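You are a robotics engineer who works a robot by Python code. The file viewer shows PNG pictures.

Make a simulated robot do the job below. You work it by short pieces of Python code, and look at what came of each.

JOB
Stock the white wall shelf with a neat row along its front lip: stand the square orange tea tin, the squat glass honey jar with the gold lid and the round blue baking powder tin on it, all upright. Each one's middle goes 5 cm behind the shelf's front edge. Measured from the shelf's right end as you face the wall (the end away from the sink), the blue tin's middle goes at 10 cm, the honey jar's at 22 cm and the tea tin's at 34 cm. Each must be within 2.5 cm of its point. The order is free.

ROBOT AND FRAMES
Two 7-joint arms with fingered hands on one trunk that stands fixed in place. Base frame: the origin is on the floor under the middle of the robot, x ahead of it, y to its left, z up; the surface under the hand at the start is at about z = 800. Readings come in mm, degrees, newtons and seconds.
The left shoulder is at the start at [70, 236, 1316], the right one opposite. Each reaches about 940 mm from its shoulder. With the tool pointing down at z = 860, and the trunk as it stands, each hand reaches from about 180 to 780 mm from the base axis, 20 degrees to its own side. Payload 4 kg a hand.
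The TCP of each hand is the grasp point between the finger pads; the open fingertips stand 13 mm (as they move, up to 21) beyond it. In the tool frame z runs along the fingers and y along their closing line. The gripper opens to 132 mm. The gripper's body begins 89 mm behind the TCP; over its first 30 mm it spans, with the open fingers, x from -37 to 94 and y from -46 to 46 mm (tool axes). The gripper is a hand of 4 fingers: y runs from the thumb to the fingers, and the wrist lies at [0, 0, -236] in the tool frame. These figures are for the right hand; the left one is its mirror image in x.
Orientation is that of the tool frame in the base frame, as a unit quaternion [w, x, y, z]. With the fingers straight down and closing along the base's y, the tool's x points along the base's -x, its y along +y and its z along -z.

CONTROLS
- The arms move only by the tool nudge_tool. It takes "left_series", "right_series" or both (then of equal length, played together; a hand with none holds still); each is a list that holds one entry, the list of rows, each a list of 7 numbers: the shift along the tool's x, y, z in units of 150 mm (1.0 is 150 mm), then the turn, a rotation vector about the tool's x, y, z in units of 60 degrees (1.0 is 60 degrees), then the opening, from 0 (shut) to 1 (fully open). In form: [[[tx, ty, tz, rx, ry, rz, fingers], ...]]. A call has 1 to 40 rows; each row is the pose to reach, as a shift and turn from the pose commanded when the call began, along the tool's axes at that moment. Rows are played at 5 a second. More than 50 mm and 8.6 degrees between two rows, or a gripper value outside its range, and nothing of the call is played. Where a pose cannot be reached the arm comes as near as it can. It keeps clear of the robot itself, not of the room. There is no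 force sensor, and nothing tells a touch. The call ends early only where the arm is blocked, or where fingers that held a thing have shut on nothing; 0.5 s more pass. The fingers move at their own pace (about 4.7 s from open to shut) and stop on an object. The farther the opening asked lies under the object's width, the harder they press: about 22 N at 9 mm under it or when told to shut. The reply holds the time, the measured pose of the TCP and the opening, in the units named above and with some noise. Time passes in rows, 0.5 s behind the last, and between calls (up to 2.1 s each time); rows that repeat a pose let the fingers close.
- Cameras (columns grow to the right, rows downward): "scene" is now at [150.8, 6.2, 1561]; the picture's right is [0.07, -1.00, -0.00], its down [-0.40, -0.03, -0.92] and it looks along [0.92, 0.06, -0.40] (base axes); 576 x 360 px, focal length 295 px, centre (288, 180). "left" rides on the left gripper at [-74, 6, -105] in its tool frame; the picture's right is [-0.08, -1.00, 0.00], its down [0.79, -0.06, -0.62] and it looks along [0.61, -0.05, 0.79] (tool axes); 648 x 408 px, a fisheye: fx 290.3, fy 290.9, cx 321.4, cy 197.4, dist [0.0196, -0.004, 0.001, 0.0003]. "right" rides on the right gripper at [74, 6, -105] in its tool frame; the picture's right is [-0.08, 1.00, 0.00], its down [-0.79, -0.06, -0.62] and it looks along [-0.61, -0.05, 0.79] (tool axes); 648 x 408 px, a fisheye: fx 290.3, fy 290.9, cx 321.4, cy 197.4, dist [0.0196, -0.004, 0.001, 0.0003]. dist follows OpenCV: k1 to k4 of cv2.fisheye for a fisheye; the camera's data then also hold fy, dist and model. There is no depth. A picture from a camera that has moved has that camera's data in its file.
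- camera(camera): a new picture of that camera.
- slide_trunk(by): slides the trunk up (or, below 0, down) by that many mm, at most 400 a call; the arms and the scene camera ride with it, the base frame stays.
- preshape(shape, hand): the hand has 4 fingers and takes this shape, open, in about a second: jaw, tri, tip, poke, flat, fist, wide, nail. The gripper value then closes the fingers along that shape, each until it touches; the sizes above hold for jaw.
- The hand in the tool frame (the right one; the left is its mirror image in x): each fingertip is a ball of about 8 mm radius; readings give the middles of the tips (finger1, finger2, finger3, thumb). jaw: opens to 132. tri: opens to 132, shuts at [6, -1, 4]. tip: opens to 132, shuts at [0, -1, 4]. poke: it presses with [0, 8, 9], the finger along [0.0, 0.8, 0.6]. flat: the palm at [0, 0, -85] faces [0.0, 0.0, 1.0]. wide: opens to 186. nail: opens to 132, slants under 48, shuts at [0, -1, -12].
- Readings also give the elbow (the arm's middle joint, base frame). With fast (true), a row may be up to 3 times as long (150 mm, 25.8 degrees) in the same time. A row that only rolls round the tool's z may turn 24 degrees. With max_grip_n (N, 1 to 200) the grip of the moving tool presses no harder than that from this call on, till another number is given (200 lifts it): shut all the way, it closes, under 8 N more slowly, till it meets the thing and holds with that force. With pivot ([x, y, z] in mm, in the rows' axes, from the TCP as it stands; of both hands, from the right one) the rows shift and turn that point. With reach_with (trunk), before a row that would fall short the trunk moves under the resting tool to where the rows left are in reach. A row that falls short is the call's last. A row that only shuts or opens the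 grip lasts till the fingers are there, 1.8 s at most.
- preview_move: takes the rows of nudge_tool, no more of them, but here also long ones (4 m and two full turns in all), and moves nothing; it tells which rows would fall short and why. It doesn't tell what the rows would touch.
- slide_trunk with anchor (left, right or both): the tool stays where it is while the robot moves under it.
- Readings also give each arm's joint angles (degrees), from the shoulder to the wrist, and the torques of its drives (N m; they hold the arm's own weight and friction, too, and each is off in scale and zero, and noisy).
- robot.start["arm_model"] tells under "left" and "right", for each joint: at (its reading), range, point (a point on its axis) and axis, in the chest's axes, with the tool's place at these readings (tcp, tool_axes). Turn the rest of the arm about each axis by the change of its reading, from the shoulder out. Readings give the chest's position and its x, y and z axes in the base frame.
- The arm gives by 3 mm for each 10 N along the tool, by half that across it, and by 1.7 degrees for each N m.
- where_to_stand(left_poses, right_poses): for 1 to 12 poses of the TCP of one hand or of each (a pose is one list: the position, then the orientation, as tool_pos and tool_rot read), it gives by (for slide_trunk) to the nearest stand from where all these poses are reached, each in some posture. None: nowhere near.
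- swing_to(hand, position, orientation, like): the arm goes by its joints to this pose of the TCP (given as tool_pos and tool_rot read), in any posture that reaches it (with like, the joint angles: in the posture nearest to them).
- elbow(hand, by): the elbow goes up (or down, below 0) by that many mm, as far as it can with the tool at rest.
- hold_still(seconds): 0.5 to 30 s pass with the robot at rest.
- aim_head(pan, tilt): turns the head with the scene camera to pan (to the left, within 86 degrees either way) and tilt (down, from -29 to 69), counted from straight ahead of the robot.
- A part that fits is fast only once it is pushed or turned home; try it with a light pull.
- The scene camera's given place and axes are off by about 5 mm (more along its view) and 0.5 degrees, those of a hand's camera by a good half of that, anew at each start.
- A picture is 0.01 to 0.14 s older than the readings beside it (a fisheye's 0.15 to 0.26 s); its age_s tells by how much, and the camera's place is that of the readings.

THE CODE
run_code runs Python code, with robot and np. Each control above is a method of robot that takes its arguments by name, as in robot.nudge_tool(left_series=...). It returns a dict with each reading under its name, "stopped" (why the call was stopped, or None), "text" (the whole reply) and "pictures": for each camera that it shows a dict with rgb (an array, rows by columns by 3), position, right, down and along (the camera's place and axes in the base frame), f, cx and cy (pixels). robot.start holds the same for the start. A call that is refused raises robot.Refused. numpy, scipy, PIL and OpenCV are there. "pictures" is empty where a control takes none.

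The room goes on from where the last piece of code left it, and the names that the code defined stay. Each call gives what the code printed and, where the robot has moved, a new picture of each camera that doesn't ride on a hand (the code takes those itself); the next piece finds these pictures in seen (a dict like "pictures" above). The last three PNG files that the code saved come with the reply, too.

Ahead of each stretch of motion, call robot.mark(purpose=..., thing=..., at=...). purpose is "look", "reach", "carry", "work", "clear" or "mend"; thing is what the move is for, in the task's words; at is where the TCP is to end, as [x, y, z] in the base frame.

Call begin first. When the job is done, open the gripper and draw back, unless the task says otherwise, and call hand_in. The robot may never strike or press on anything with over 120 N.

Request:
begin()

```text
The code runs in /workdir/runs/start0.
clock: 0.0
left_tool_pos: [584.0, 234.2, 1326.7]
left_tool_rot: [0.0, 0.001, 1.0, 0.0]
left_gripper_width: 132.0
left_shape: jaw
left_fingertips: [[-22.7, 73.5, 4.4], [-0.4, 73.9, 4.2], [22.4, 74.0, 4.4], [-0.2, -75.6, 3.8]]
left_joint angles: [146.2, 11.6, -145.7, 68.8, -83.5, 62.9, -148.0]
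left_joint torques: [19.76, -0.19, 3.44, -6.28, -0.05, 0.09, -0.09]
left_elbow: [282.0, 287.8, 1588.4]
right_tool_pos: [462.0, -236.6, 1293.5]
right_tool_rot: [-0.001, -0.001, 1.0, 0.0]
right_gripper_width: 131.7
right_shape: jaw
right_fingertips: [[22.9, 74.2, 5.2], [0.3, 74.1, 4.6], [-23.7, 74.4, 5.1], [-0.8, -74.8, 4.2]]
right_joint angles: [-24.6, 146.3, 50.8, 105.8, -82.5, 49.6, 56.5]
right_joint torques: [9.28, 3.52, 7.99, -5.43, 0.07, 0.09, -0.08]
right_elbow: [215.9, -408.0, 1582.8]
trunk travel left (down, up): [-795.0, 145.0]
chest position: [4.4, -1.0, 1314.9]
chest axes: [[1.0, 0.0, -0.0034], [0.0, 1.0, 0.0003], [0.0034, -0.0003, 1.0]]
head pan, tilt: [4.0, 23.2]
at 0 s; pictures: scene
```

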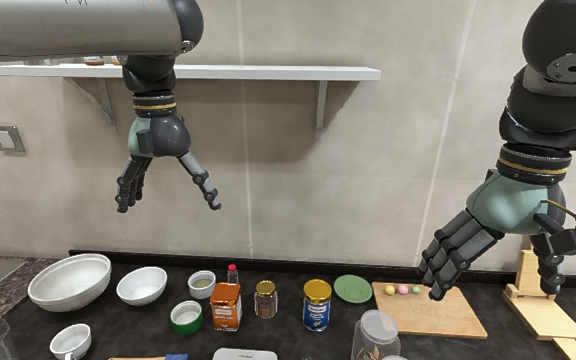

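```python
import numpy as np, cv2, json
from PIL import Image
print(robot.start.keys())
print(robot.start['arm_model'])
print(robot.start['text'])
def save(p,name,s=2,crop=None):
    im=p['rgb']
    if crop: 
        x0,y0,x1,y1=crop; im=im[y0:y1,x0:x1]
    Image.fromarray(im).resize((im.shape[1]*s,im.shape[0]*s),Image.LANCZOS).save(name)
P0={}
for c in ['scene','left','right']:
    r=robot.camera(camera=c); p=r['pictures'][c]; P0[c]=p
    print(c,{k:v for k,v in p.items() if k!='rgb'})
    save(p,c+'.png',3 if c=='scene' else 2)
```

```text
dict_keys(['stopped', 'text', 'clock', 'left_tool_pos', 'left_tool_rot', 'left_gripper_width', 'left_shape', 'left_fingertips', 'left_joint angles', 'left_joint torques', 'left_elbow', 'right_tool_pos', 'right_tool_rot', 'right_gripper_width', 'right_shape', 'right_fingertips', 'right_joint angles', 'right_joint torques', 'right_elbow', 'trunk travel left (down, up)', 'chest position', 'chest axes', 'head pan, tilt', 'pictures', 'arm_model'])
{'left': {'at': [146.17, 11.59, -145.73, 68.85, -83.55, 62.92, -148.0], 'range': [[-66.0, 170.0], [-23.0, 147.0], [-147.0, 147.0], [2.0, 144.0], [-84.0, 84.0], [-115.0, 115.0], [-172.0, 172.0]], 'point': [[65.6, 162.7, 0.5], [65.6, 235.9, 0.4], [122.1, 256.9, 85.4], [277.6, 288.4, 272.3], [536.0, 176.7, 287.8], [573.3, 235.9, 252.3], [573.7, 235.9, 197.3]], 'axis': [[0.0, -1.0, 0.0003], [-0.8326, 0.0002, 0.5539], [-0.5427, -0.2011, -0.8155], [0.3769, 0.8094, -0.4504], [-0.2352, -0.3866, -0.8917], [-0.8478, 0.5302, -0.0062], [-0.0069, 0.0007, 1.0]], 'slides': [False, False, False, False, False, False, False], 'tcp': [574.9, 235.8, 15.9], 'tool_axes': [[-1.0, 0.0003, -0.0069], [0.0004, 1.0, -0.0007], [0.0069, -0.0007, -1.0]]}, 'right': {'at': [-24.58, 146.35, 50.78, 105.82, -82.45, 49.61, 56.54],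 'range': [[-66.0, 170.0], [-23.0, 147.0], [-147.0, 147.0], [2.0, 144.0], [-84.0, 84.0], [-115.0, 115.0], [-172.0, 172.0]], 'point': [[65.6, -161.9, 0.6], [65.6, -235.1, 0.6], [101.4, -292.8, 79.6], [208.6, -407.3, 268.1], [402.2, -202.4, 269.1], [452.3, -235.4, 218.6], [452.7, -235.4, 163.6]], 'axis': [[0.0, -1.0, 0.0003], [-0.9108, 0.0001, 0.4128], [0.3436, -0.554, 0.7583], [-0.5609, 0.5265, 0.6388], [0.5359, -0.3572, 0.765], [0.5518, 0.834, 0.0028], [0.0059, -0.0005, -1.0]], 'slides': [False, False, False, False, False, False, False], 'tcp': [453.7, -235.5, -17.7], 'tool_axes': [[-1.0, 0.0005, -0.0059], [0.0005, 1.0, -0.0005], [0.0059, -0.0005, -1.0]]}}
clock: 0.0
left_tool_pos: [584.0, 234.2, 1326.7]
left_tool_rot: [0.0, 0.001, 1.0, 0.0]
left_gripper_width: 132.0
left_shape: jaw
left_fingertips: [[-22.7, 73.5, 4.4], [-0.4, 73.9, 4.2], [22.4, 74.0, 4.4], [-0.2, -75.6, 3.8]]
left_joint angles: [146.2, 11.6, -145.7, 68.8, -83.5, 62.9, -148.0]
left_joint torques: [19.76, -0.19, 3.44, -6.28, -0.05, 0.09, -0.09]
left_elbow: [282.0, 287.8, 1588.4]
right_tool_pos: [462.0, -236.6, 1293.5]
right_tool_rot: [-0.001, -0.001, 1.0, 0.0]
right_gripper_width: 131.7
right_shape: jaw
right_fingertips: [[22.9, 74.2, 5.2], [0.3, 74.1, 4.6], [-23.7, 74.4, 5.1], [-0.8, -74.8, 4.2]]
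right_joint angles: [-24.6, 146.3, 50.8, 105.8, -82.5, 49.6, 56.5]
right_joint torques: [9.28, 3.52, 7.99, -5.43, 0.07, 0.09, -0.08]
right_elbow: [215.9, -408.0, 1582.8]
trunk travel left (down, up): [-795.0, 145.0]
chest position: [4.4, -1.0, 1314.9]
chest axes: [[1.0, 0.0, -0.0034], [0.0, 1.0, 0.0003], [0.0034, -0.0003, 1.0]]
head pan, tilt: [4.0, 23.2]
scene {'position': array([ 150.8,    6.2, 1561. ]), 'right': array([ 7.010e-02, -9.975e-01, -5.000e-04]), 'down': array([-0.3964, -0.0274, -0.9177]), 'along': array([ 0.9154,  0.0645, -0.3974]), 'f': 295.1, 'cx': 288.0, 'cy': 180.0, 'age_s': 0.018}
left {'position': array([ 658.1,  239.8, 1431.4]), 'right': array([ 7.65e-02, -9.97e-01, -5.00e-04]), 'down': array([-0.7841, -0.0604,  0.6177]), 'along': array([-0.6159, -0.0468, -0.7864]), 'f': 290.3, 'cx': 321.4, 'cy': 197.4, 'fy': 290.9, 'dist': array([ 0.0196, -0.004 ,  0.001 ,  0.0003]), 'model': 'fisheye', 'age_s': 0.201}
right {'position': array([ 387.6, -231.7, 1400.2]), 'right': array([7.890e-02, 9.969e-01, 2.000e-04]), 'down': array([ 0.7852, -0.0623,  0.6161]), 'along': array([ 0.6142, -0.0485, -0.7877]), 'f': 290.3, 'cx': 321.4, 'cy': 197.4, 'fy': 290.9, 'dist': array([ 0.0196, -0.004 ,  0.001 ,  0.0003]), 'model': 'fisheye', 'age_s': 0.229}
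at 0 s; pictures: scene.png, left.png, right.png
```

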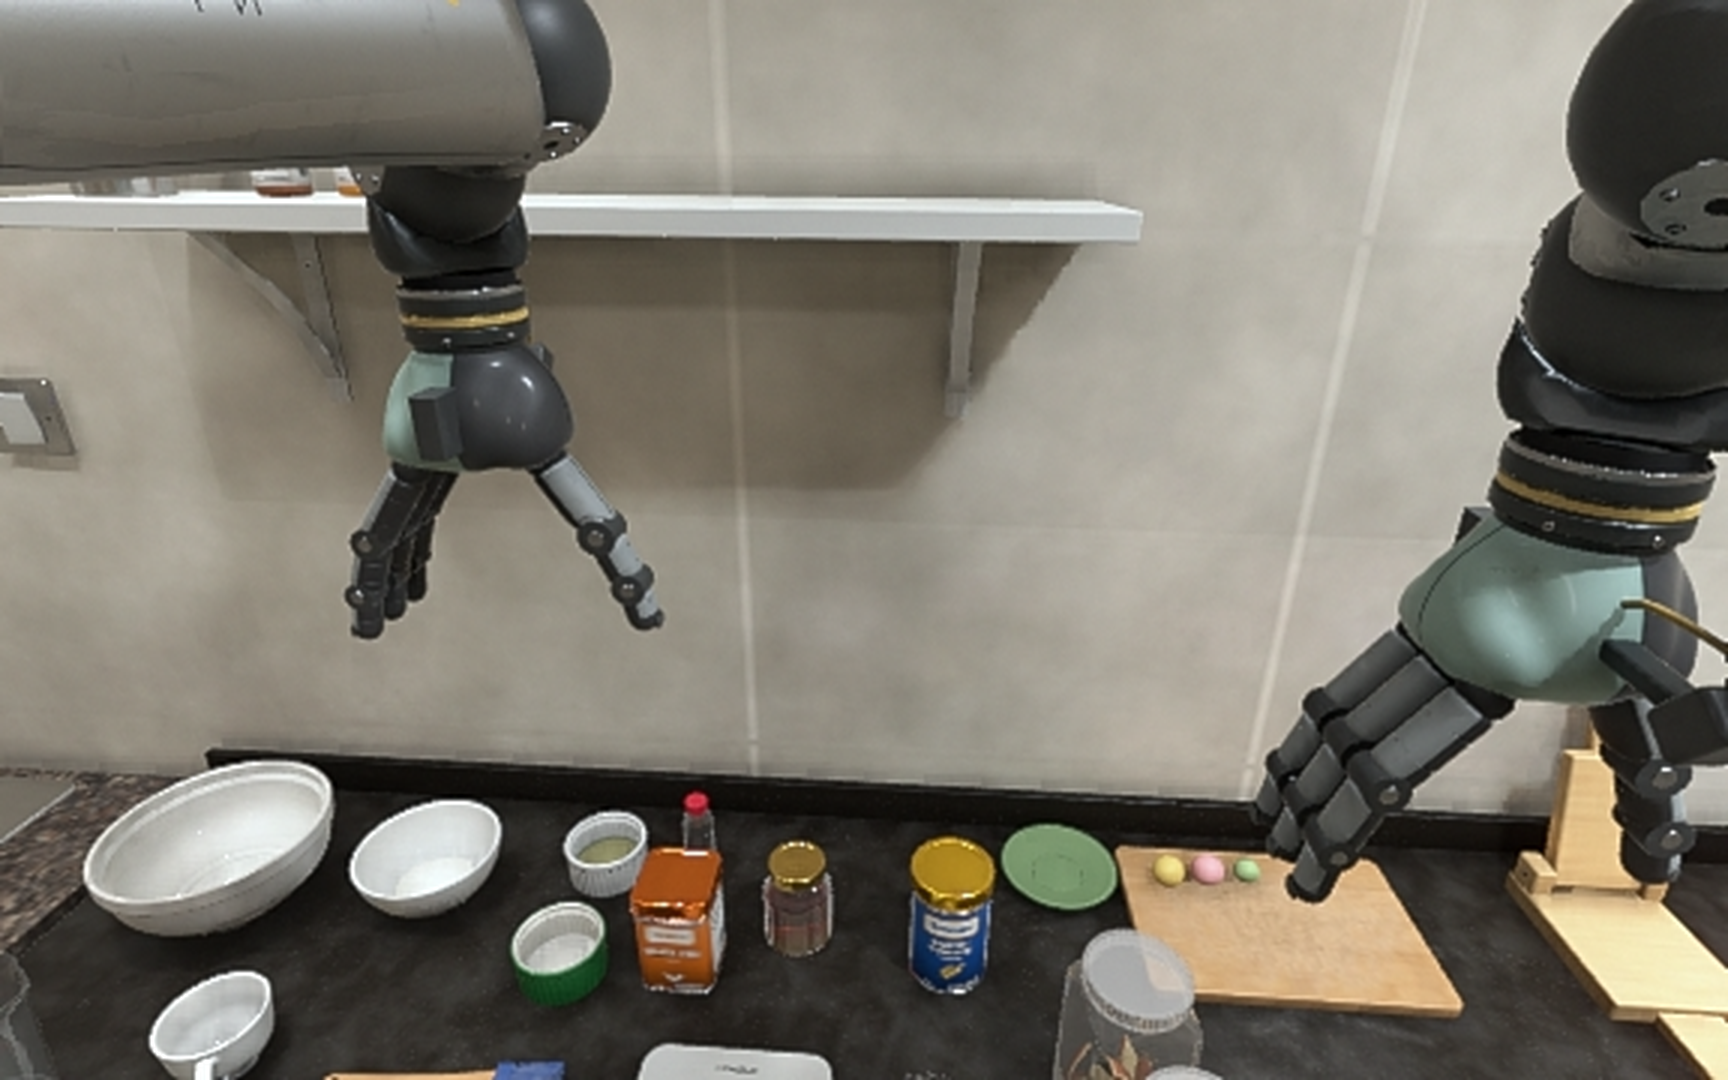

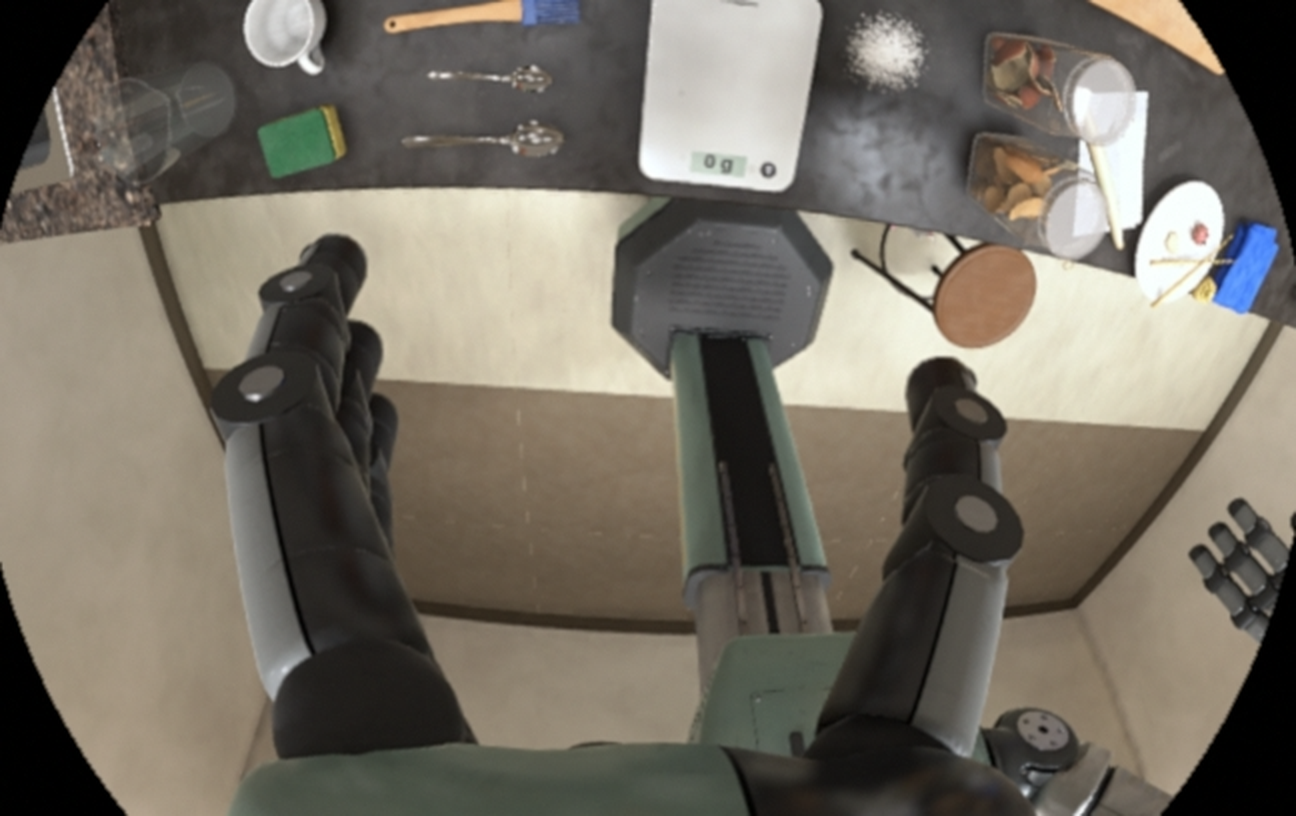

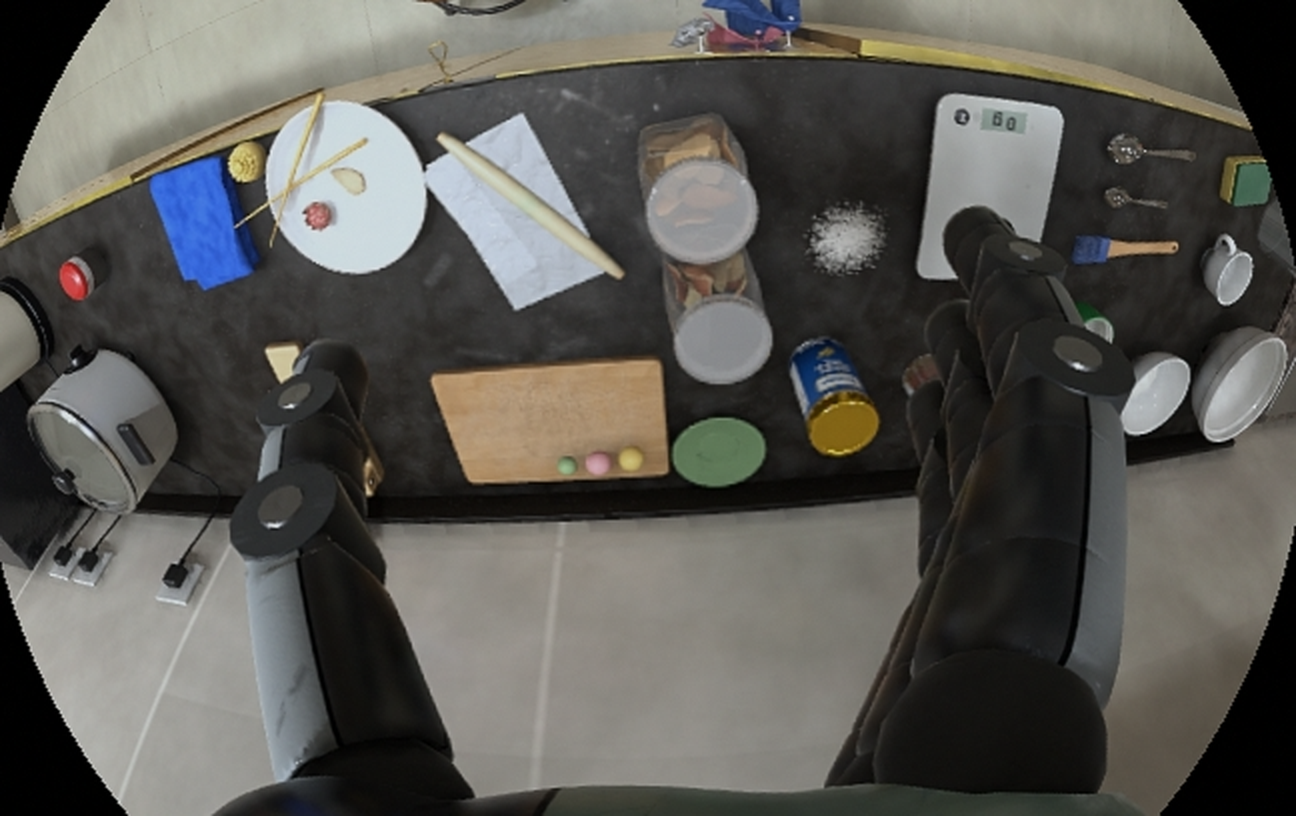

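```python
from scipy.spatial.transform import Rotation as Rot
def ray(p,u,v):
    if p.get('model')=='fisheye':
        K=np.array([[p['f'],0,p['cx']],[0,p['fy'],p['cy']],[0,0,1]])
        x,y=(u-p['cx'])/p['f'],(v-p['cy'])/p['fy']
        td=np.hypot(x,y); t=td; k=p['dist']
        for _ in range(20):
            t=td/(1+k[0]*t**2+k[1]*t**4+k[2]*t**6+k[3]*t**8)
        d=np.array([x/td*np.sin(t),y/td*np.sin(t),np.cos(t)]) if td>1e-9 else np.array([0,0,1.])
    else:
        d=np.array([(u-p['cx'])/p['f'],(v-p['cy'])/p['f'],1.])
    w=d[0]*np.array(p['right'])+d[1]*np.array(p['down'])+d[2]*np.array(p['along'])
    return np.array(p['position'],float),w/np.linalg.norm(w)
def proj(p,X):
    X=np.array(X,float)-p['position']
    c=np.array([X@p['right'],X@p['down'],X@p['along']])
    if p.get('model')=='fisheye':
        r=np.hypot(c[0],c[1]); t=np.arctan2(r,c[2]); k=p['dist']
        td=t*(1+k[0]*t**2+k[1]*t**4+k[2]*t**6+k[3]*t**8)
        return np.array([p['cx']+p['f']*td*c[0]/r,p['cy']+p['fy']*td*c[1]/r])
    return np.array([p['cx']+p['f']*c[0]/c[2],p['cy']+p['f']*c[1]/c[2]])
def hit(p,u,v,val,ax=2):
    o,d=ray(p,u,v); return o+d*(val-o[ax])/d[ax]
def tri(obs):
    A=np.zeros((3,3));b=np.zeros(3)
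    rs=[ray(*o) for o in obs]
    for o,d in rs:
        M=np.eye(3)-np.outer(d,d);A+=M;b+=M@o
    X=np.linalg.solve(A,b)
    return X,[round(float(np.linalg.norm(np.cross(X-o,d))),1) for o,d in rs]
np.set_printoptions(precision=1,suppress=True)
S,L,R=P0['scene'],P0['left'],P0['right']
print('blue lid',tri([(S,952/3,868/3),(R,843/2,426/2)]))
print('yellow ball',tri([(S,1168/3,870/3),(R,631/2,459/2)]))
print('green ball',tri([(S,1246/3,870/3),(R,568/2,466/2)]))
print('board corner',tri([(S,1461/3,1008/3),(R,432/2,376/2)]))
print('plate',tri([(S,1058/3,866/3),(R,719/2,452/2)]))
print('tall jar lid',tri([(S,1138/3,972/3),(R,724/2,343/2),(L,1103/2,99/2)]))
print('tall jar2 lid',tri([(R,702/2,212/2),(L,1076/2,218/2)]))
print('scale btn',tri([(R,962/2,117/2),(L,768/2,170/2)]))
print('salt',tri([(R,846/2,238/2),(L,886/2,50/2)]))
for n,(u,v) in dict(tea_fl=(642,990),tea_fr=(714,993),honey_f=(798,956),blue_f=(948,994),wall_l=(340,790),wall_m=(900,815),wall_r=(1500,850)).items():
    print(n,hit(S,u/3,v/3,800))
save(S,'a.png',8,(180,240,360,350))
save(S,'b.png',8,(260,50,400,150))
```

```text
blue lid (array([833.3, -33.3, 911.5]), [0.3, 0.3])
yellow ball (array([ 985.5, -296.9,  783.2]), [1.5, 1.5])
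green ball (array([1008.1, -397. ,  768.3]), [1.5, 1.5])
board corner (array([ 846.9, -575.2,  740.2]), [4.7, 4.7])
plate (array([ 979.7, -166.7,  786. ]), [1.3, 1.3])
tall jar lid (array([ 671.6, -178.8,  969.3]), [4.6, 2.9, 2.1])
tall jar2 lid (array([ 548.8, -198.1,  967.3]), [0.4, 0.4])
scale btn (array([496.4,  94.2, 825.2]), [1.6, 1.6])
salt (array([648.5, -20.1, 800.7]), [1.2, 1.2])
tea_fl [764.3 271.1 800. ]
tea_fr [765.9 198.9 800. ]
honey_f [815.7 121.9 800. ]
blue_f [780.9 -32.5 800. ]
wall_l [1034.4  756.7  800. ]
wall_m [1037.4   23.4  800. ]
wall_r [1025.9 -694.1  800. ]
at 0 s; pictures: a.png, b.png
```

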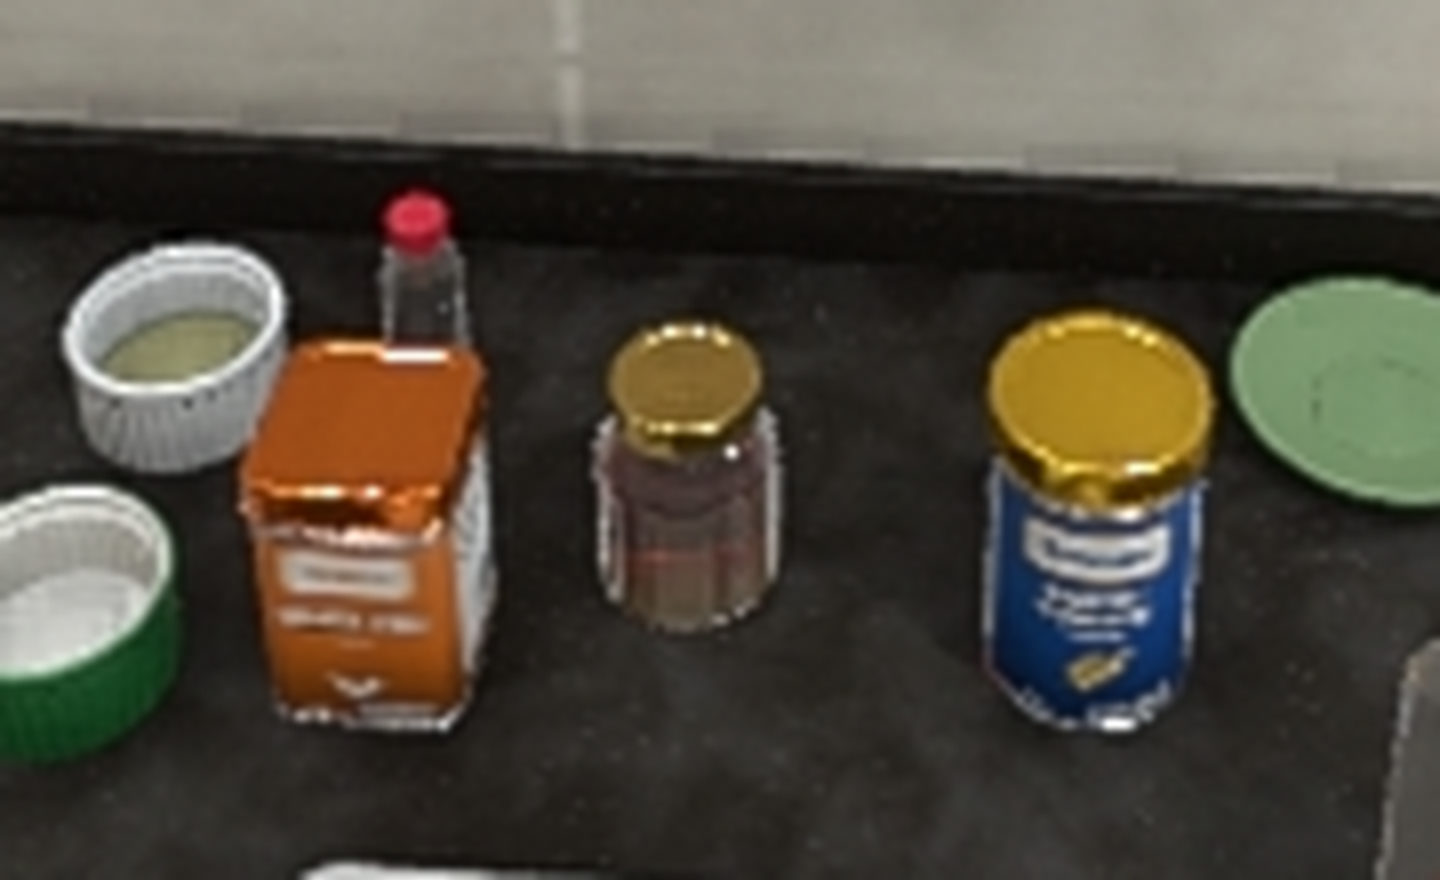

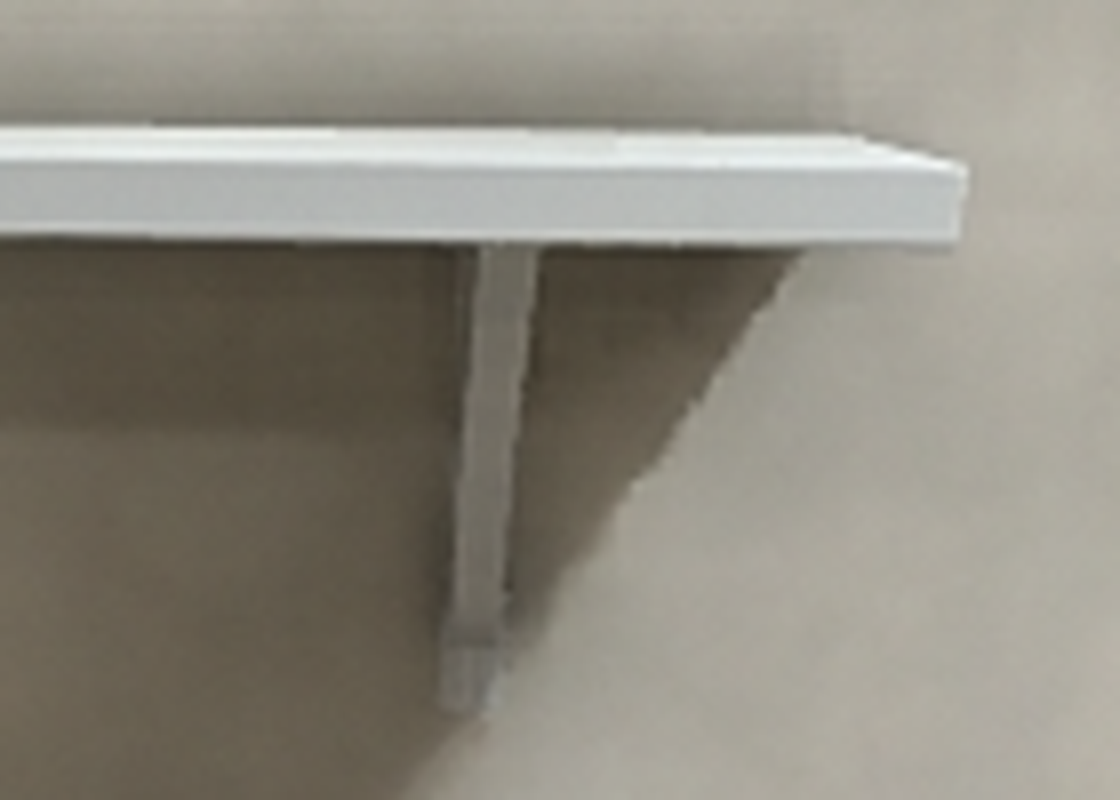

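```python
def zc(x0,y0,s): return lambda u,v:(x0+u/s,y0+v/s)
b=zc(260,50,8); a=zc(180,240,8)
for wx in (1040,1055,1070):
    B=hit(S,*b(835,134),wx,0); F=hit(S,*b(967,169),B[1],1); F2=hit(S,*b(967,169),B[2],2)
    print(wx,B,F,F2,hit(S,*b(960,246),F[0],0))
for z in (900,910,920,930):
    print(z,'tea',[hit(S,*a(*q),z) for q in [(243,487),(440,493),(487,348),(298,343)]])
for z in (880,890,900):
    print(z,'honey',hit(S,*a(686,378),z),hit(S,*a(610,378),z),hit(S,*a(762,378),z))
for z in (910,920,930):
    print(z,'blue',hit(S,*a(1100,392),z),hit(S,*a(988,392),z),hit(S,*a(1213,392),z))
AM=robot.start['arm_model']
def fk(h,q,pts=False):
    m=AM[h]; Rm=np.eye(3); t=np.zeros(3); PP=[]
    for i in range(7):
        p=np.array(m['point'][i]); ax=np.array(m['axis'][i]); ax=ax/np.linalg.norm(ax)
        PP.append(Rm@p+t)
        Ri=Rot.from_rotvec(ax*np.radians(q[i]-m['at'][i])).as_matrix()
        t=t+Rm@(p-Ri@p); Rm=Rm@Ri
    tcp=Rm@np.array(m['tcp'])+t; T=Rm@np.array(m['tool_axes']).T
    return (tcp,T,PP) if pts else (tcp,T)
for h in ('left','right'):
    q=np.array(AM[h]['at'])
    for e in (2,10,20,30,40,60):
        q[3]=e; tcp,T,PP=fk(h,q,True); print(h,e,np.linalg.norm(PP[5]-PP[1]))
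```

```text
1040 [1040.  -143.8 1523.9] [ 830.  -143.8 1524. ] [ 833.2 -144.5 1523.9] [ 830.  -144.3 1504.6]
1055 [1055.  -146.3 1523.2] [ 841.5 -146.3 1523.4] [ 844.7 -147.  1523.2] [ 841.5 -146.9 1503.6]
1070 [1070.  -148.9 1522.6] [ 853.  -148.9 1522.8] [ 856.2 -149.6 1522.6] [ 853.  -149.4 1502.7]
900 tea [array([778.8, 276.1, 900. ]), array([781. , 204.2, 900. ]), array([854.1, 203.1, 900. ]), array([851.6, 277.3, 900. ])]
910 tea [array([769.3, 272. , 910. ]), array([771.5, 201.2, 910. ]), array([843.4, 200.1, 910. ]), array([841. , 273.2, 910. ])]
920 tea [array([759.8, 267.9, 920. ]), array([762. , 198.2, 920. ]), array([832.8, 197.1, 920. ]), array([830.4, 269.1, 920. ])]
930 tea [array([750.3, 263.8, 930. ]), array([752.4, 195.3, 930. ]), array([822.2, 194.1, 930. ]), array([819.8, 265. , 930. ])]
880 honey [864.6 127.1 880. ] [862.5 157.  880. ] [866.6  97.2 880. ]
890 honey [854.1 125.3 890. ] [852.  154.8 890. ] [856.1  95.8 890. ]
900 honey [843.6 123.5 900. ] [841.6 152.6 900. ] [845.6  94.5 900. ]
910 blue [836.8 -33.9 910. ] [833.9   8.  910. ] [839.7 -76.1 910. ]
920 blue [826.2 -33.3 920. ] [823.4   7.9 920. ] [829.1 -74.8 920. ]
930 blue [815.7 -32.6 930. ] [812.9   7.9 930. ] [818.6 -73.6 930. ]
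left 2 642.0975762620534
left 10 644.1542260460033
left 20 642.4126255815282
left 30 635.8945005015577
left 40 624.6529743444167
left 60 588.4063318610413
right 2 643.534868711714
right 10 645.5799870699827
right 20 643.8121807648774
right 30 637.254930081299
right 40 625.9615989358828
right 60 589.574465606772
at 0 s; pictures: none, as the robot has not moved
```

```python
from scipy.optimize import least_squares
from scipy.spatial.transform import Slerp
def q2R(q): return Rot.from_quat([q[1],q[2],q[3],q[0]]).as_matrix()
def R2q(M):
    x,y,z,w=Rot.from_matrix(M).as_quat(); return [float(w),float(x),float(y),float(z)]
def ori(yaw,tilt):
    M0=np.array([[0,0,1],[0,1,0],[-1,0,0.]])  # columns x=-Z,y=+Y,z=+X (left hand, camera up)
    return Rot.from_euler('z',yaw,degrees=True).as_matrix()@Rot.from_euler('y',tilt,degrees=True).as_matrix()@M0
CH=np.array(robot.start['chest position']); CA=np.array(robot.start['chest axes']).T
def ik(h,pos,M,dz=0,q0=None,w=0.02):
    lo,hi=np.array(AM[h]['range']).T
    p=CA.T@(np.array(pos)-CH-[0,0,dz]); Mt=CA.T@M
    def f(q):
        t,T=fk(h,q); return np.r_[t-p,300*Rot.from_matrix(T@Mt.T).as_rotvec(),w*(q-q0)]
    r=least_squares(f,np.clip(q0,lo+.1,hi-.1),bounds=(lo,hi))
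    t,T,PP=fk(h,r.x,True)
    return r.x,np.linalg.norm(r.fun[:6]),[CA@x+CH+[0,0,dz] for x in PP]
qn=np.array([40,15,0,50,0,0,0.])
for name,pos,yaw,dzs in [('pblue',(826,-33,875),-15,(0,-80,-150)),('phoney',(852,124,858),-8,(0,-80,-150)),('ptea',(805,235,875),0,(0,-80,-150)),('sblue',(898,-46,1598),-18,(60,100,140)),('shoney',(898,74,1581),-10,(60,100,140)),('stea',(898,194,1598),0,(60,100,140))]:
    for dz in dzs:
        q,e,PP=ik('left',pos,ori(yaw,15),dz,qn); print(name,dz,q,round(e,1),'elbow',PP[3],'j5',PP[4])
def rows_from(p0,M0,poses):
    out=[]
    for p,M,g in poses:
        out.append([float(v) for v in np.r_[M0.T@(np.array(p)-p0)/150,np.degrees(Rot.from_matrix(M0.T@M).as_rotvec())/60,g]])
    return out
p0=np.array(robot.start['left_tool_pos']);M0=q2R(robot.start['left_tool_rot'])
r=robot.preview_move(left_series=[rows_from(p0,M0,[((700,0,950),ori(-15,15),1),((826,-33,875),ori(-15,15),1)])]); print(r['text'])
```

```text
pblue 0 [ 35.2 -23.   14.6  37.5  -5.4   0.3  60.2] 0.0 elbow [ 280.9  106.5 1069. ] j5 [532.4  45.9 956.9]
pblue -80 [ 29.5 -23.    2.   58.    0.8 -14.7  68.3] 0.0 elbow [255.  100.3 972.1] j5 [528.1  39.2 938. ]
pblue -150 [ 29.5 -23.   -2.9  68.5   4.5 -25.3  70.1] 0.0 elbow [254.4  97.8 902.9] j5 [528.4  34.9 924.1]
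phoney 0 [ 38.  -16.3  34.1  37.1 -14.9  -2.7  51.2] 0.0 elbow [ 298.8  154.6 1064.6] j5 [549.9 164.1 936.8]
phoney -80 [ 33.8 -22.7  29.9  59.  -11.  -17.6  54.1] 0.0 elbow [274.3 115.7 979. ] j5 [547.5 152.7 920. ]
phoney -150 [ 32.6 -23.   21.8  70.3  -6.2 -27.2  59.3] 0.0 elbow [269.4 110.  907.8] j5 [548.7 148.2 907.6]
ptea 0 [ 26.  -17.4  33.7  63.  -15.2 -12.9  58.7] 0.0 elbow [ 240.9  147.7 1024.1] j5 [498.9 225.9 941.6]
ptea -80 [ 25.6 -21.5  31.1  77.6 -12.  -25.2  59.4] 0.0 elbow [236.2 122.9 949.9] j5 [500.7 218.  926.9]
ptea -150 [ 26.9 -23.   27.6  86.7  -7.9 -34.7  59.7] 0.0 elbow [242.2 112.6 887.7] j5 [504.4 212.5 915.7]
sblue 60 [108.1 -21.6  19.4  14.9  15.4 -44.2  69.5] 0.1 elbow [ 371.5  116.9 1504.9] j5 [ 610.6   27.2 1624.3]
sblue 100 [ 93.6 -23.    9.4  35.1  12.  -52.   74.2] 0.0 elbow [ 389.1  104.  1466.3] j5 [ 616.6   27.7 1614.3]
sblue 140 [ 85.3 -23.    5.3  43.7  10.4 -53.3  75.9] 0.0 elbow [ 392.3  101.9 1460.1] j5 [ 618.1   28.8 1612.4]
shoney 60 [ 95.7 -23.   22.9  42.4  32.6 -52.7  46. ] 0.0 elbow [ 390.1  110.5 1436. ] j5 [ 609.    80.9 1611.2]
shoney 100 [ 86.7 -23.   16.8  51.4  28.9 -55.7  50.6] 0.0 elbow [ 394.5  107.6 1426.8] j5 [ 611.2   82.7 1605.4]
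shoney 140 [ 79.5 -23.   13.7  57.6  25.9 -56.3  53.3] 0.0 elbow [ 392.8  106.1 1426.5] j5 [ 611.6   84.8 1603. ]
stea 60 [ 97.6 -16.5  23.1  43.1  39.5 -52.   40.5] 0.0 elbow [ 399.7  148.  1448.2] j5 [ 612.6  147.  1633. ]
stea 100 [ 90.7 -18.7  22.8  51.5  39.8 -52.6  37.9] 0.0 elbow [ 402.6  135.3 1448. ] j5 [ 613.7  144.8 1634.6]
stea 140 [ 84.4 -20.4  22.7  58.   38.6 -52.5  36.8] 0.0 elbow [ 401.   125.3 1451.7] j5 [ 613.9  144.2 1635.6]
every row is in reach
left fingertips at the last pose, as now bent (base frame): [[855.0, 37.0, 898.0], [849.0, 39.0, 875.0], [843.0, 40.0, 853.0], [809.0, -106.0, 876.0]]
at 0 s; pictures: scene
```

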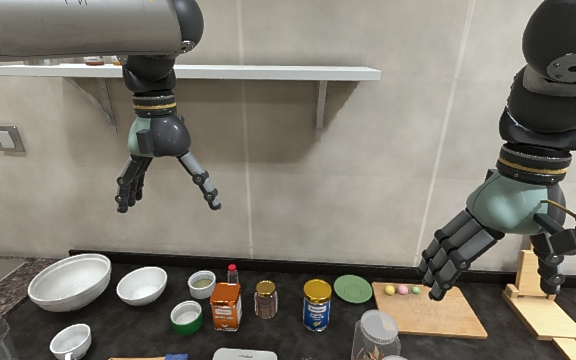

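```python
qs=np.array(AM['left']['at'])
def ikc(h,pos,M,dz,q0):
    lo,hi=np.array(AM[h]['range']).T
    p=CA.T@(np.array(pos)-CH-[0,0,dz]); Mt=CA.T@M
    def f(q):
        t,T=fk(h,q); return np.r_[t-p,300*Rot.from_matrix(T@Mt.T).as_rotvec(),3*((q-(lo+hi)/2)/((hi-lo)/2))**4]
    r=least_squares(f,np.clip(q0,lo+.1,hi-.1),bounds=(lo,hi))
    t,T,PP=fk(h,r.x,True)
    return r.x,np.linalg.norm(r.fun[:6]),[CA@x+CH+[0,0,dz] for x in PP]
qu=np.array([90,20,-130,50,-20,20,-130.])
for name,pos,yaw,dzs in [('pre',(700,0,950),-15,(0,)),('pblue',(826,-33,875),-15,(0,-80)),('phoney',(852,124,858),-8,(0,-80)),('ptea',(805,235,875),0,(0,-80)),('mid',(750,-10,1300),-15,(0,140)),('up',(750,0,1630),-18,(0,140)),('sblue',(898,-46,1598),-18,(60,100,140)),('shoney',(898,74,1581),-10,(0,60,100,140)),('stea',(898,194,1598),0,(0,60,100,140))]:
    for dz in dzs:
        q,e,PP=ikc('left',pos,ori(yaw,15),dz,qu); print(name,dz,q,round(e,1),'elbow',PP[3],'j5',PP[4])
r=robot.preview_move(left_series=[rows_from(p0,M0,[((700,0,950),ori(-15,15),1),((826,-33,875),ori(-15,15),1),((750,-10,1100),ori(-15,15),1),((750,0,1490),ori(-18,15),1),((898,-46,1480),ori(-18,15),1),((898,-46,1458),ori(-18,15),1)])]); print(r['text'])
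print(robot.where_to_stand(left_poses=[[826,-33,875]+R2q(ori(-15,15)),[898,-46,1615]+R2q(ori(-18,15))])['text'])
print(robot.where_to_stand(left_poses=[[852,124,858]+R2q(ori(-8,15)),[898,74,1600]+R2q(ori(-10,15)),[805,235,875]+R2q(ori(0,15)),[898,194,1615]+R2q(ori(0,15))])['text'])
```

```text
pre 0 [  87.4   11.4 -143.3   89.9   26.5  -61.  -156.8] 0.1 elbow [ 412.6  285.3 1274.5] j5 [ 467.   127.6 1047.2]
pblue 0 [  65.2   -2.8 -130.2   35.6   17.   -31.2 -154.6] 0.0 elbow [ 375.4  194.1 1151.9] j5 [556.7  77.1 970.4]
pblue -80 [  79.     4.3 -130.    57.6   11.1  -39.7 -151.9] 0.0 elbow [ 407.9  236.8 1149.2] j5 [566.4  82.2 974.6]
phoney 0 [  63.8    8.8 -129.    35.3   21.5  -27.6 -154.3] 0.0 elbow [ 372.5  263.9 1144.3] j5 [567.9 196.9 952.4]
phoney -80 [  77.4   17.3 -130.3   58.4   17.2  -35.9 -154.9] 0.0 elbow [ 396.2  315.  1141.8] j5 [576.  204.8 954.6]
ptea 0 [  70.7   25.9 -132.3   61.3   27.4  -41.  -158.6] 0.0 elbow [ 367.6  365.6 1188.9] j5 [524.4 282.9 969.7]
ptea -80 [  82.3   32.3 -132.9   76.8   22.2  -45.1 -159.5] 0.0 elbow [ 370.3  401.  1173.2] j5 [528.2 287.  969.4]
mid 0 [ 113.4   24.2 -104.4   99.   -38.5  -43.  -132.1] 0.0 elbow [ 375.2  349.4 1439. ] j5 [ 495.1   95.4 1414.4]
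mid 140 [ 105.1   21.5 -119.8   99.1  -15.1  -52.  -140.2] 0.0 elbow [ 395.7  336.6 1527. ] j5 [ 506.5  104.3 1412. ]
up 0 [ 140.6   12.3 -101.2   60.6  -51.7   -0.4 -138.4] 0.0 elbow [ 294.1  278.5 1578.8] j5 [ 461.    94.3 1711.9]
up 140 [ 129.1   22.8  -98.    85.5  -48.6  -20.1 -133.5] 0.0 elbow [ 330.7  340.7 1661.2] j5 [ 475.7  108.6 1729.2]
sblue 60 [ 122.7  -15.1 -147.    14.9  -18.8   27.7 -115.7] 1.1 elbow [ 362.6  127.9 1531.7] j5 [ 603.1   33.3 1644.5]
sblue 100 [ 121.7   -7.4 -118.1   27.5  -31.7    8.4 -140.3] 0.1 elbow [ 367.7  162.7 1581.8] j5 [ 604.9   39.9 1672.1]
sblue 140 [ 119.9   -1.9 -113.9   38.8  -30.8   -0.7 -141.5] 0.0 elbow [ 376.3  194.6 1616.8] j5 [ 609.1   48.6 1680.1]
shoney 0 [ 127.7   -5.8 -134.9   19.1  -31.6   23.4 -131.4] 0.4 elbow [ 355.1  177.8 1507.7] j5 [ 594.8  106.6 1637.9]
shoney 60 [ 126.     6.2 -114.4   40.6  -37.1    0.9 -142.6] 0.0 elbow [ 359.4  244.1 1569.5] j5 [ 598.1  125.9 1661.8]
shoney 100 [ 123.9   10.5 -113.    49.5  -35.4   -5.8 -141.8] 0.0 elbow [ 364.5  269.6 1598.7] j5 [ 601.2  132.6 1667.1]
shoney 140 [ 121.5   13.5 -112.6   55.9  -33.3  -11.1 -141.4] 0.0 elbow [ 370.1  287.6 1624.7] j5 [ 604.3  137.7 1671.2]
stea 0 [ 129.3    0.5 -135.    19.1  -37.6   20.8 -135.8] 0.3 elbow [ 352.8  215.5 1518.3] j5 [ 593.5  174.  1659. ]
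stea 60 [ 128.1   13.5 -114.9   42.1  -41.8   -2.7 -144.3] 0.0 elbow [ 349.1  288.5 1577.2] j5 [ 594.5  197.  1681.6]
stea 100 [ 126.    18.2 -113.    51.3  -40.3   -9.4 -143.2] 0.0 elbow [ 351.4  315.9 1604.5] j5 [ 596.9  204.2 1686.7]
stea 140 [ 123.4   21.6 -112.2   58.1  -38.4  -14.7 -142.5] 0.0 elbow [ 354.9  335.8 1629.2] j5 [ 599.5  209.8 1690.6]
every row is in reach
left fingertips at the last pose, as now bent (base frame): [[929.0, 23.0, 1481.0], [924.0, 25.0, 1458.0], [918.0, 26.0, 1436.0], [877.0, -118.0, 1459.0]]
by: None
by: None
at 0 s; pictures: scene
```

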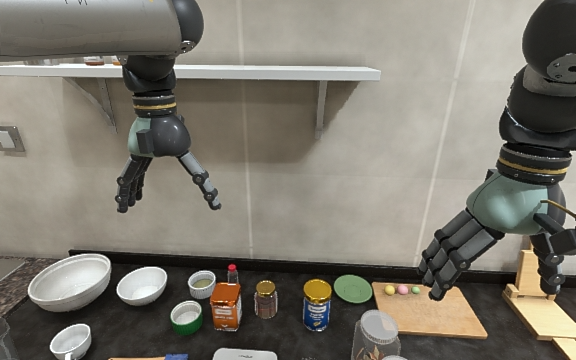

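```python
from scipy.interpolate import BSpline
CMD={'p':p0.copy(),'M':M0.copy(),'g':1.0}
def path(way,vmax=42,wmax=7.0,acc=9,blend=60,vend=0):
    """way: list of (pos,M,g) after the present pose; corners are rounded; returns rows as absolute poses"""
    W=[(CMD['p'],CMD['M'],CMD['g'])]+[(np.array(p,float),M,g) for p,M,g in way]
    Ls=[max(np.linalg.norm(W[i+1][0]-W[i][0]),np.degrees(Rot.from_matrix(W[i][1].T@W[i+1][1]).magnitude())*vmax/wmax,1e-3) for i in range(len(W)-1)]
    s=np.r_[0,np.cumsum(Ls)]
    V=np.array([np.r_[w[0],Rot.from_matrix(W[0][1].T@w[1]).as_rotvec(),w[2]] for w in W])
    lin=lambda t:np.array([np.interp(t,s,V[:,k]) for k in range(7)])
    bl=blend if hasattr(blend,'__len__') else [blend]*(len(W)-2)
    def at(t):
        for i in range(1,len(W)-1):
            r=min(bl[i-1],Ls[i-1]*(0.5 if i>1 else 0.8),Ls[i]*(0.5 if i<len(W)-2 else 0.8))
            if abs(t-s[i])<r:
                u=(t-s[i]+r)/(2*r); return (1-u)**2*lin(s[i]-r)+2*u*(1-u)*V[i]+u*u*lin(s[i]+r)
        return lin(t)
    Lt=s[-1]; v=min(vmax,np.sqrt(Lt*acc)); T=Lt/v+v/acc; n=int(np.ceil(T)); out=[]
    for k in range(1,n+1):
        t=T*k/n; ta=v/acc
        d=0.5*acc*t*t if t<ta else (Lt-0.5*acc*(T-t)**2 if t>T-ta else 0.5*v*ta+v*(t-ta))
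        x=at(d); out.append((x[:3],W[0][1]@Rot.from_rotvec(x[3:6]).as_matrix(),float(np.clip(x[6],0,1))))
    return out
LOG=[]
def show(r):
    M=q2R(r['left_tool_rot'])
    print('stopped',r['stopped'],'t',r['clock'],'pos',r['left_tool_pos'],'cmd',CMD['p'],'roterr',np.degrees(Rot.from_matrix(M@CMD['M'].T).as_rotvec()),'w',r['left_gripper_width'])
    print(' q',r['left_joint angles'],'tau',r['left_joint torques'],'elbow',r['left_elbow'],'chest',r['chest position']); print(' tips',r['left_fingertips'])
    LOG.append(r)
def play(poses,**kw):
    r=robot.nudge_tool(left_series=[rows_from(CMD['p'],CMD['M'],poses)],**kw)
    CMD['p'],CMD['M'],CMD['g']=np.array(poses[-1][0],float),poses[-1][1],poses[-1][2]
    show(r)
    if r['stopped']: print(r['text'])
    return r
def prev(poses):
    t=robot.preview_move(left_series=[rows_from(CMD['p'],CMD['M'],poses)])['text']; print(len(poses),t); return t.startswith('every row is in reach')
def pic(c): return robot.camera(camera=c)['pictures'][c]
Mb=ori(-15,15)
pre=np.array([824,-33,880])-130*Mb[:,2]
ps=path([(pre,Mb,1.0)])
if prev(ps):
    robot.mark(purpose='reach',thing='round blue baking powder tin',at=[826,-33,878])
    r=play(ps)
    L1=pic('left'); S1=pic('scene'); R1=pic('right'); save(L1,'l.png',2); save(S1,'s.png',3); save(R1,'r.png',2)
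```

```text
17 every row is in reach
left fingertips at the last pose, as now bent (base frame): [[731.0, 69.0, 936.0], [726.0, 71.0, 914.0], [720.0, 72.0, 892.0], [686.0, -74.0, 914.0]]
stopped None t 4.5 pos [701.7, 0.5, 914.4] cmd [702.7  -0.5 913.6] roterr [ 0.1 -0.   0.2] w 132.1
 q [84.1, 8.1, -147.0, 84.7, 28.8, -61.2, -154.6] tau [22.71, 0.45, 6.94, -1.31, 0.97, -0.42, -0.21] elbow [412.9, 265.7, 1253.4] chest [4.7, -1.5, 1315.0]
 tips [[-22.7, 73.5, 4.4], [-0.4, 73.9, 4.2], [22.4, 74.0, 4.4], [-0.2, -75.6, 3.8]]
at 4 s; pictures: scene, l.png, s.png, r.png
```

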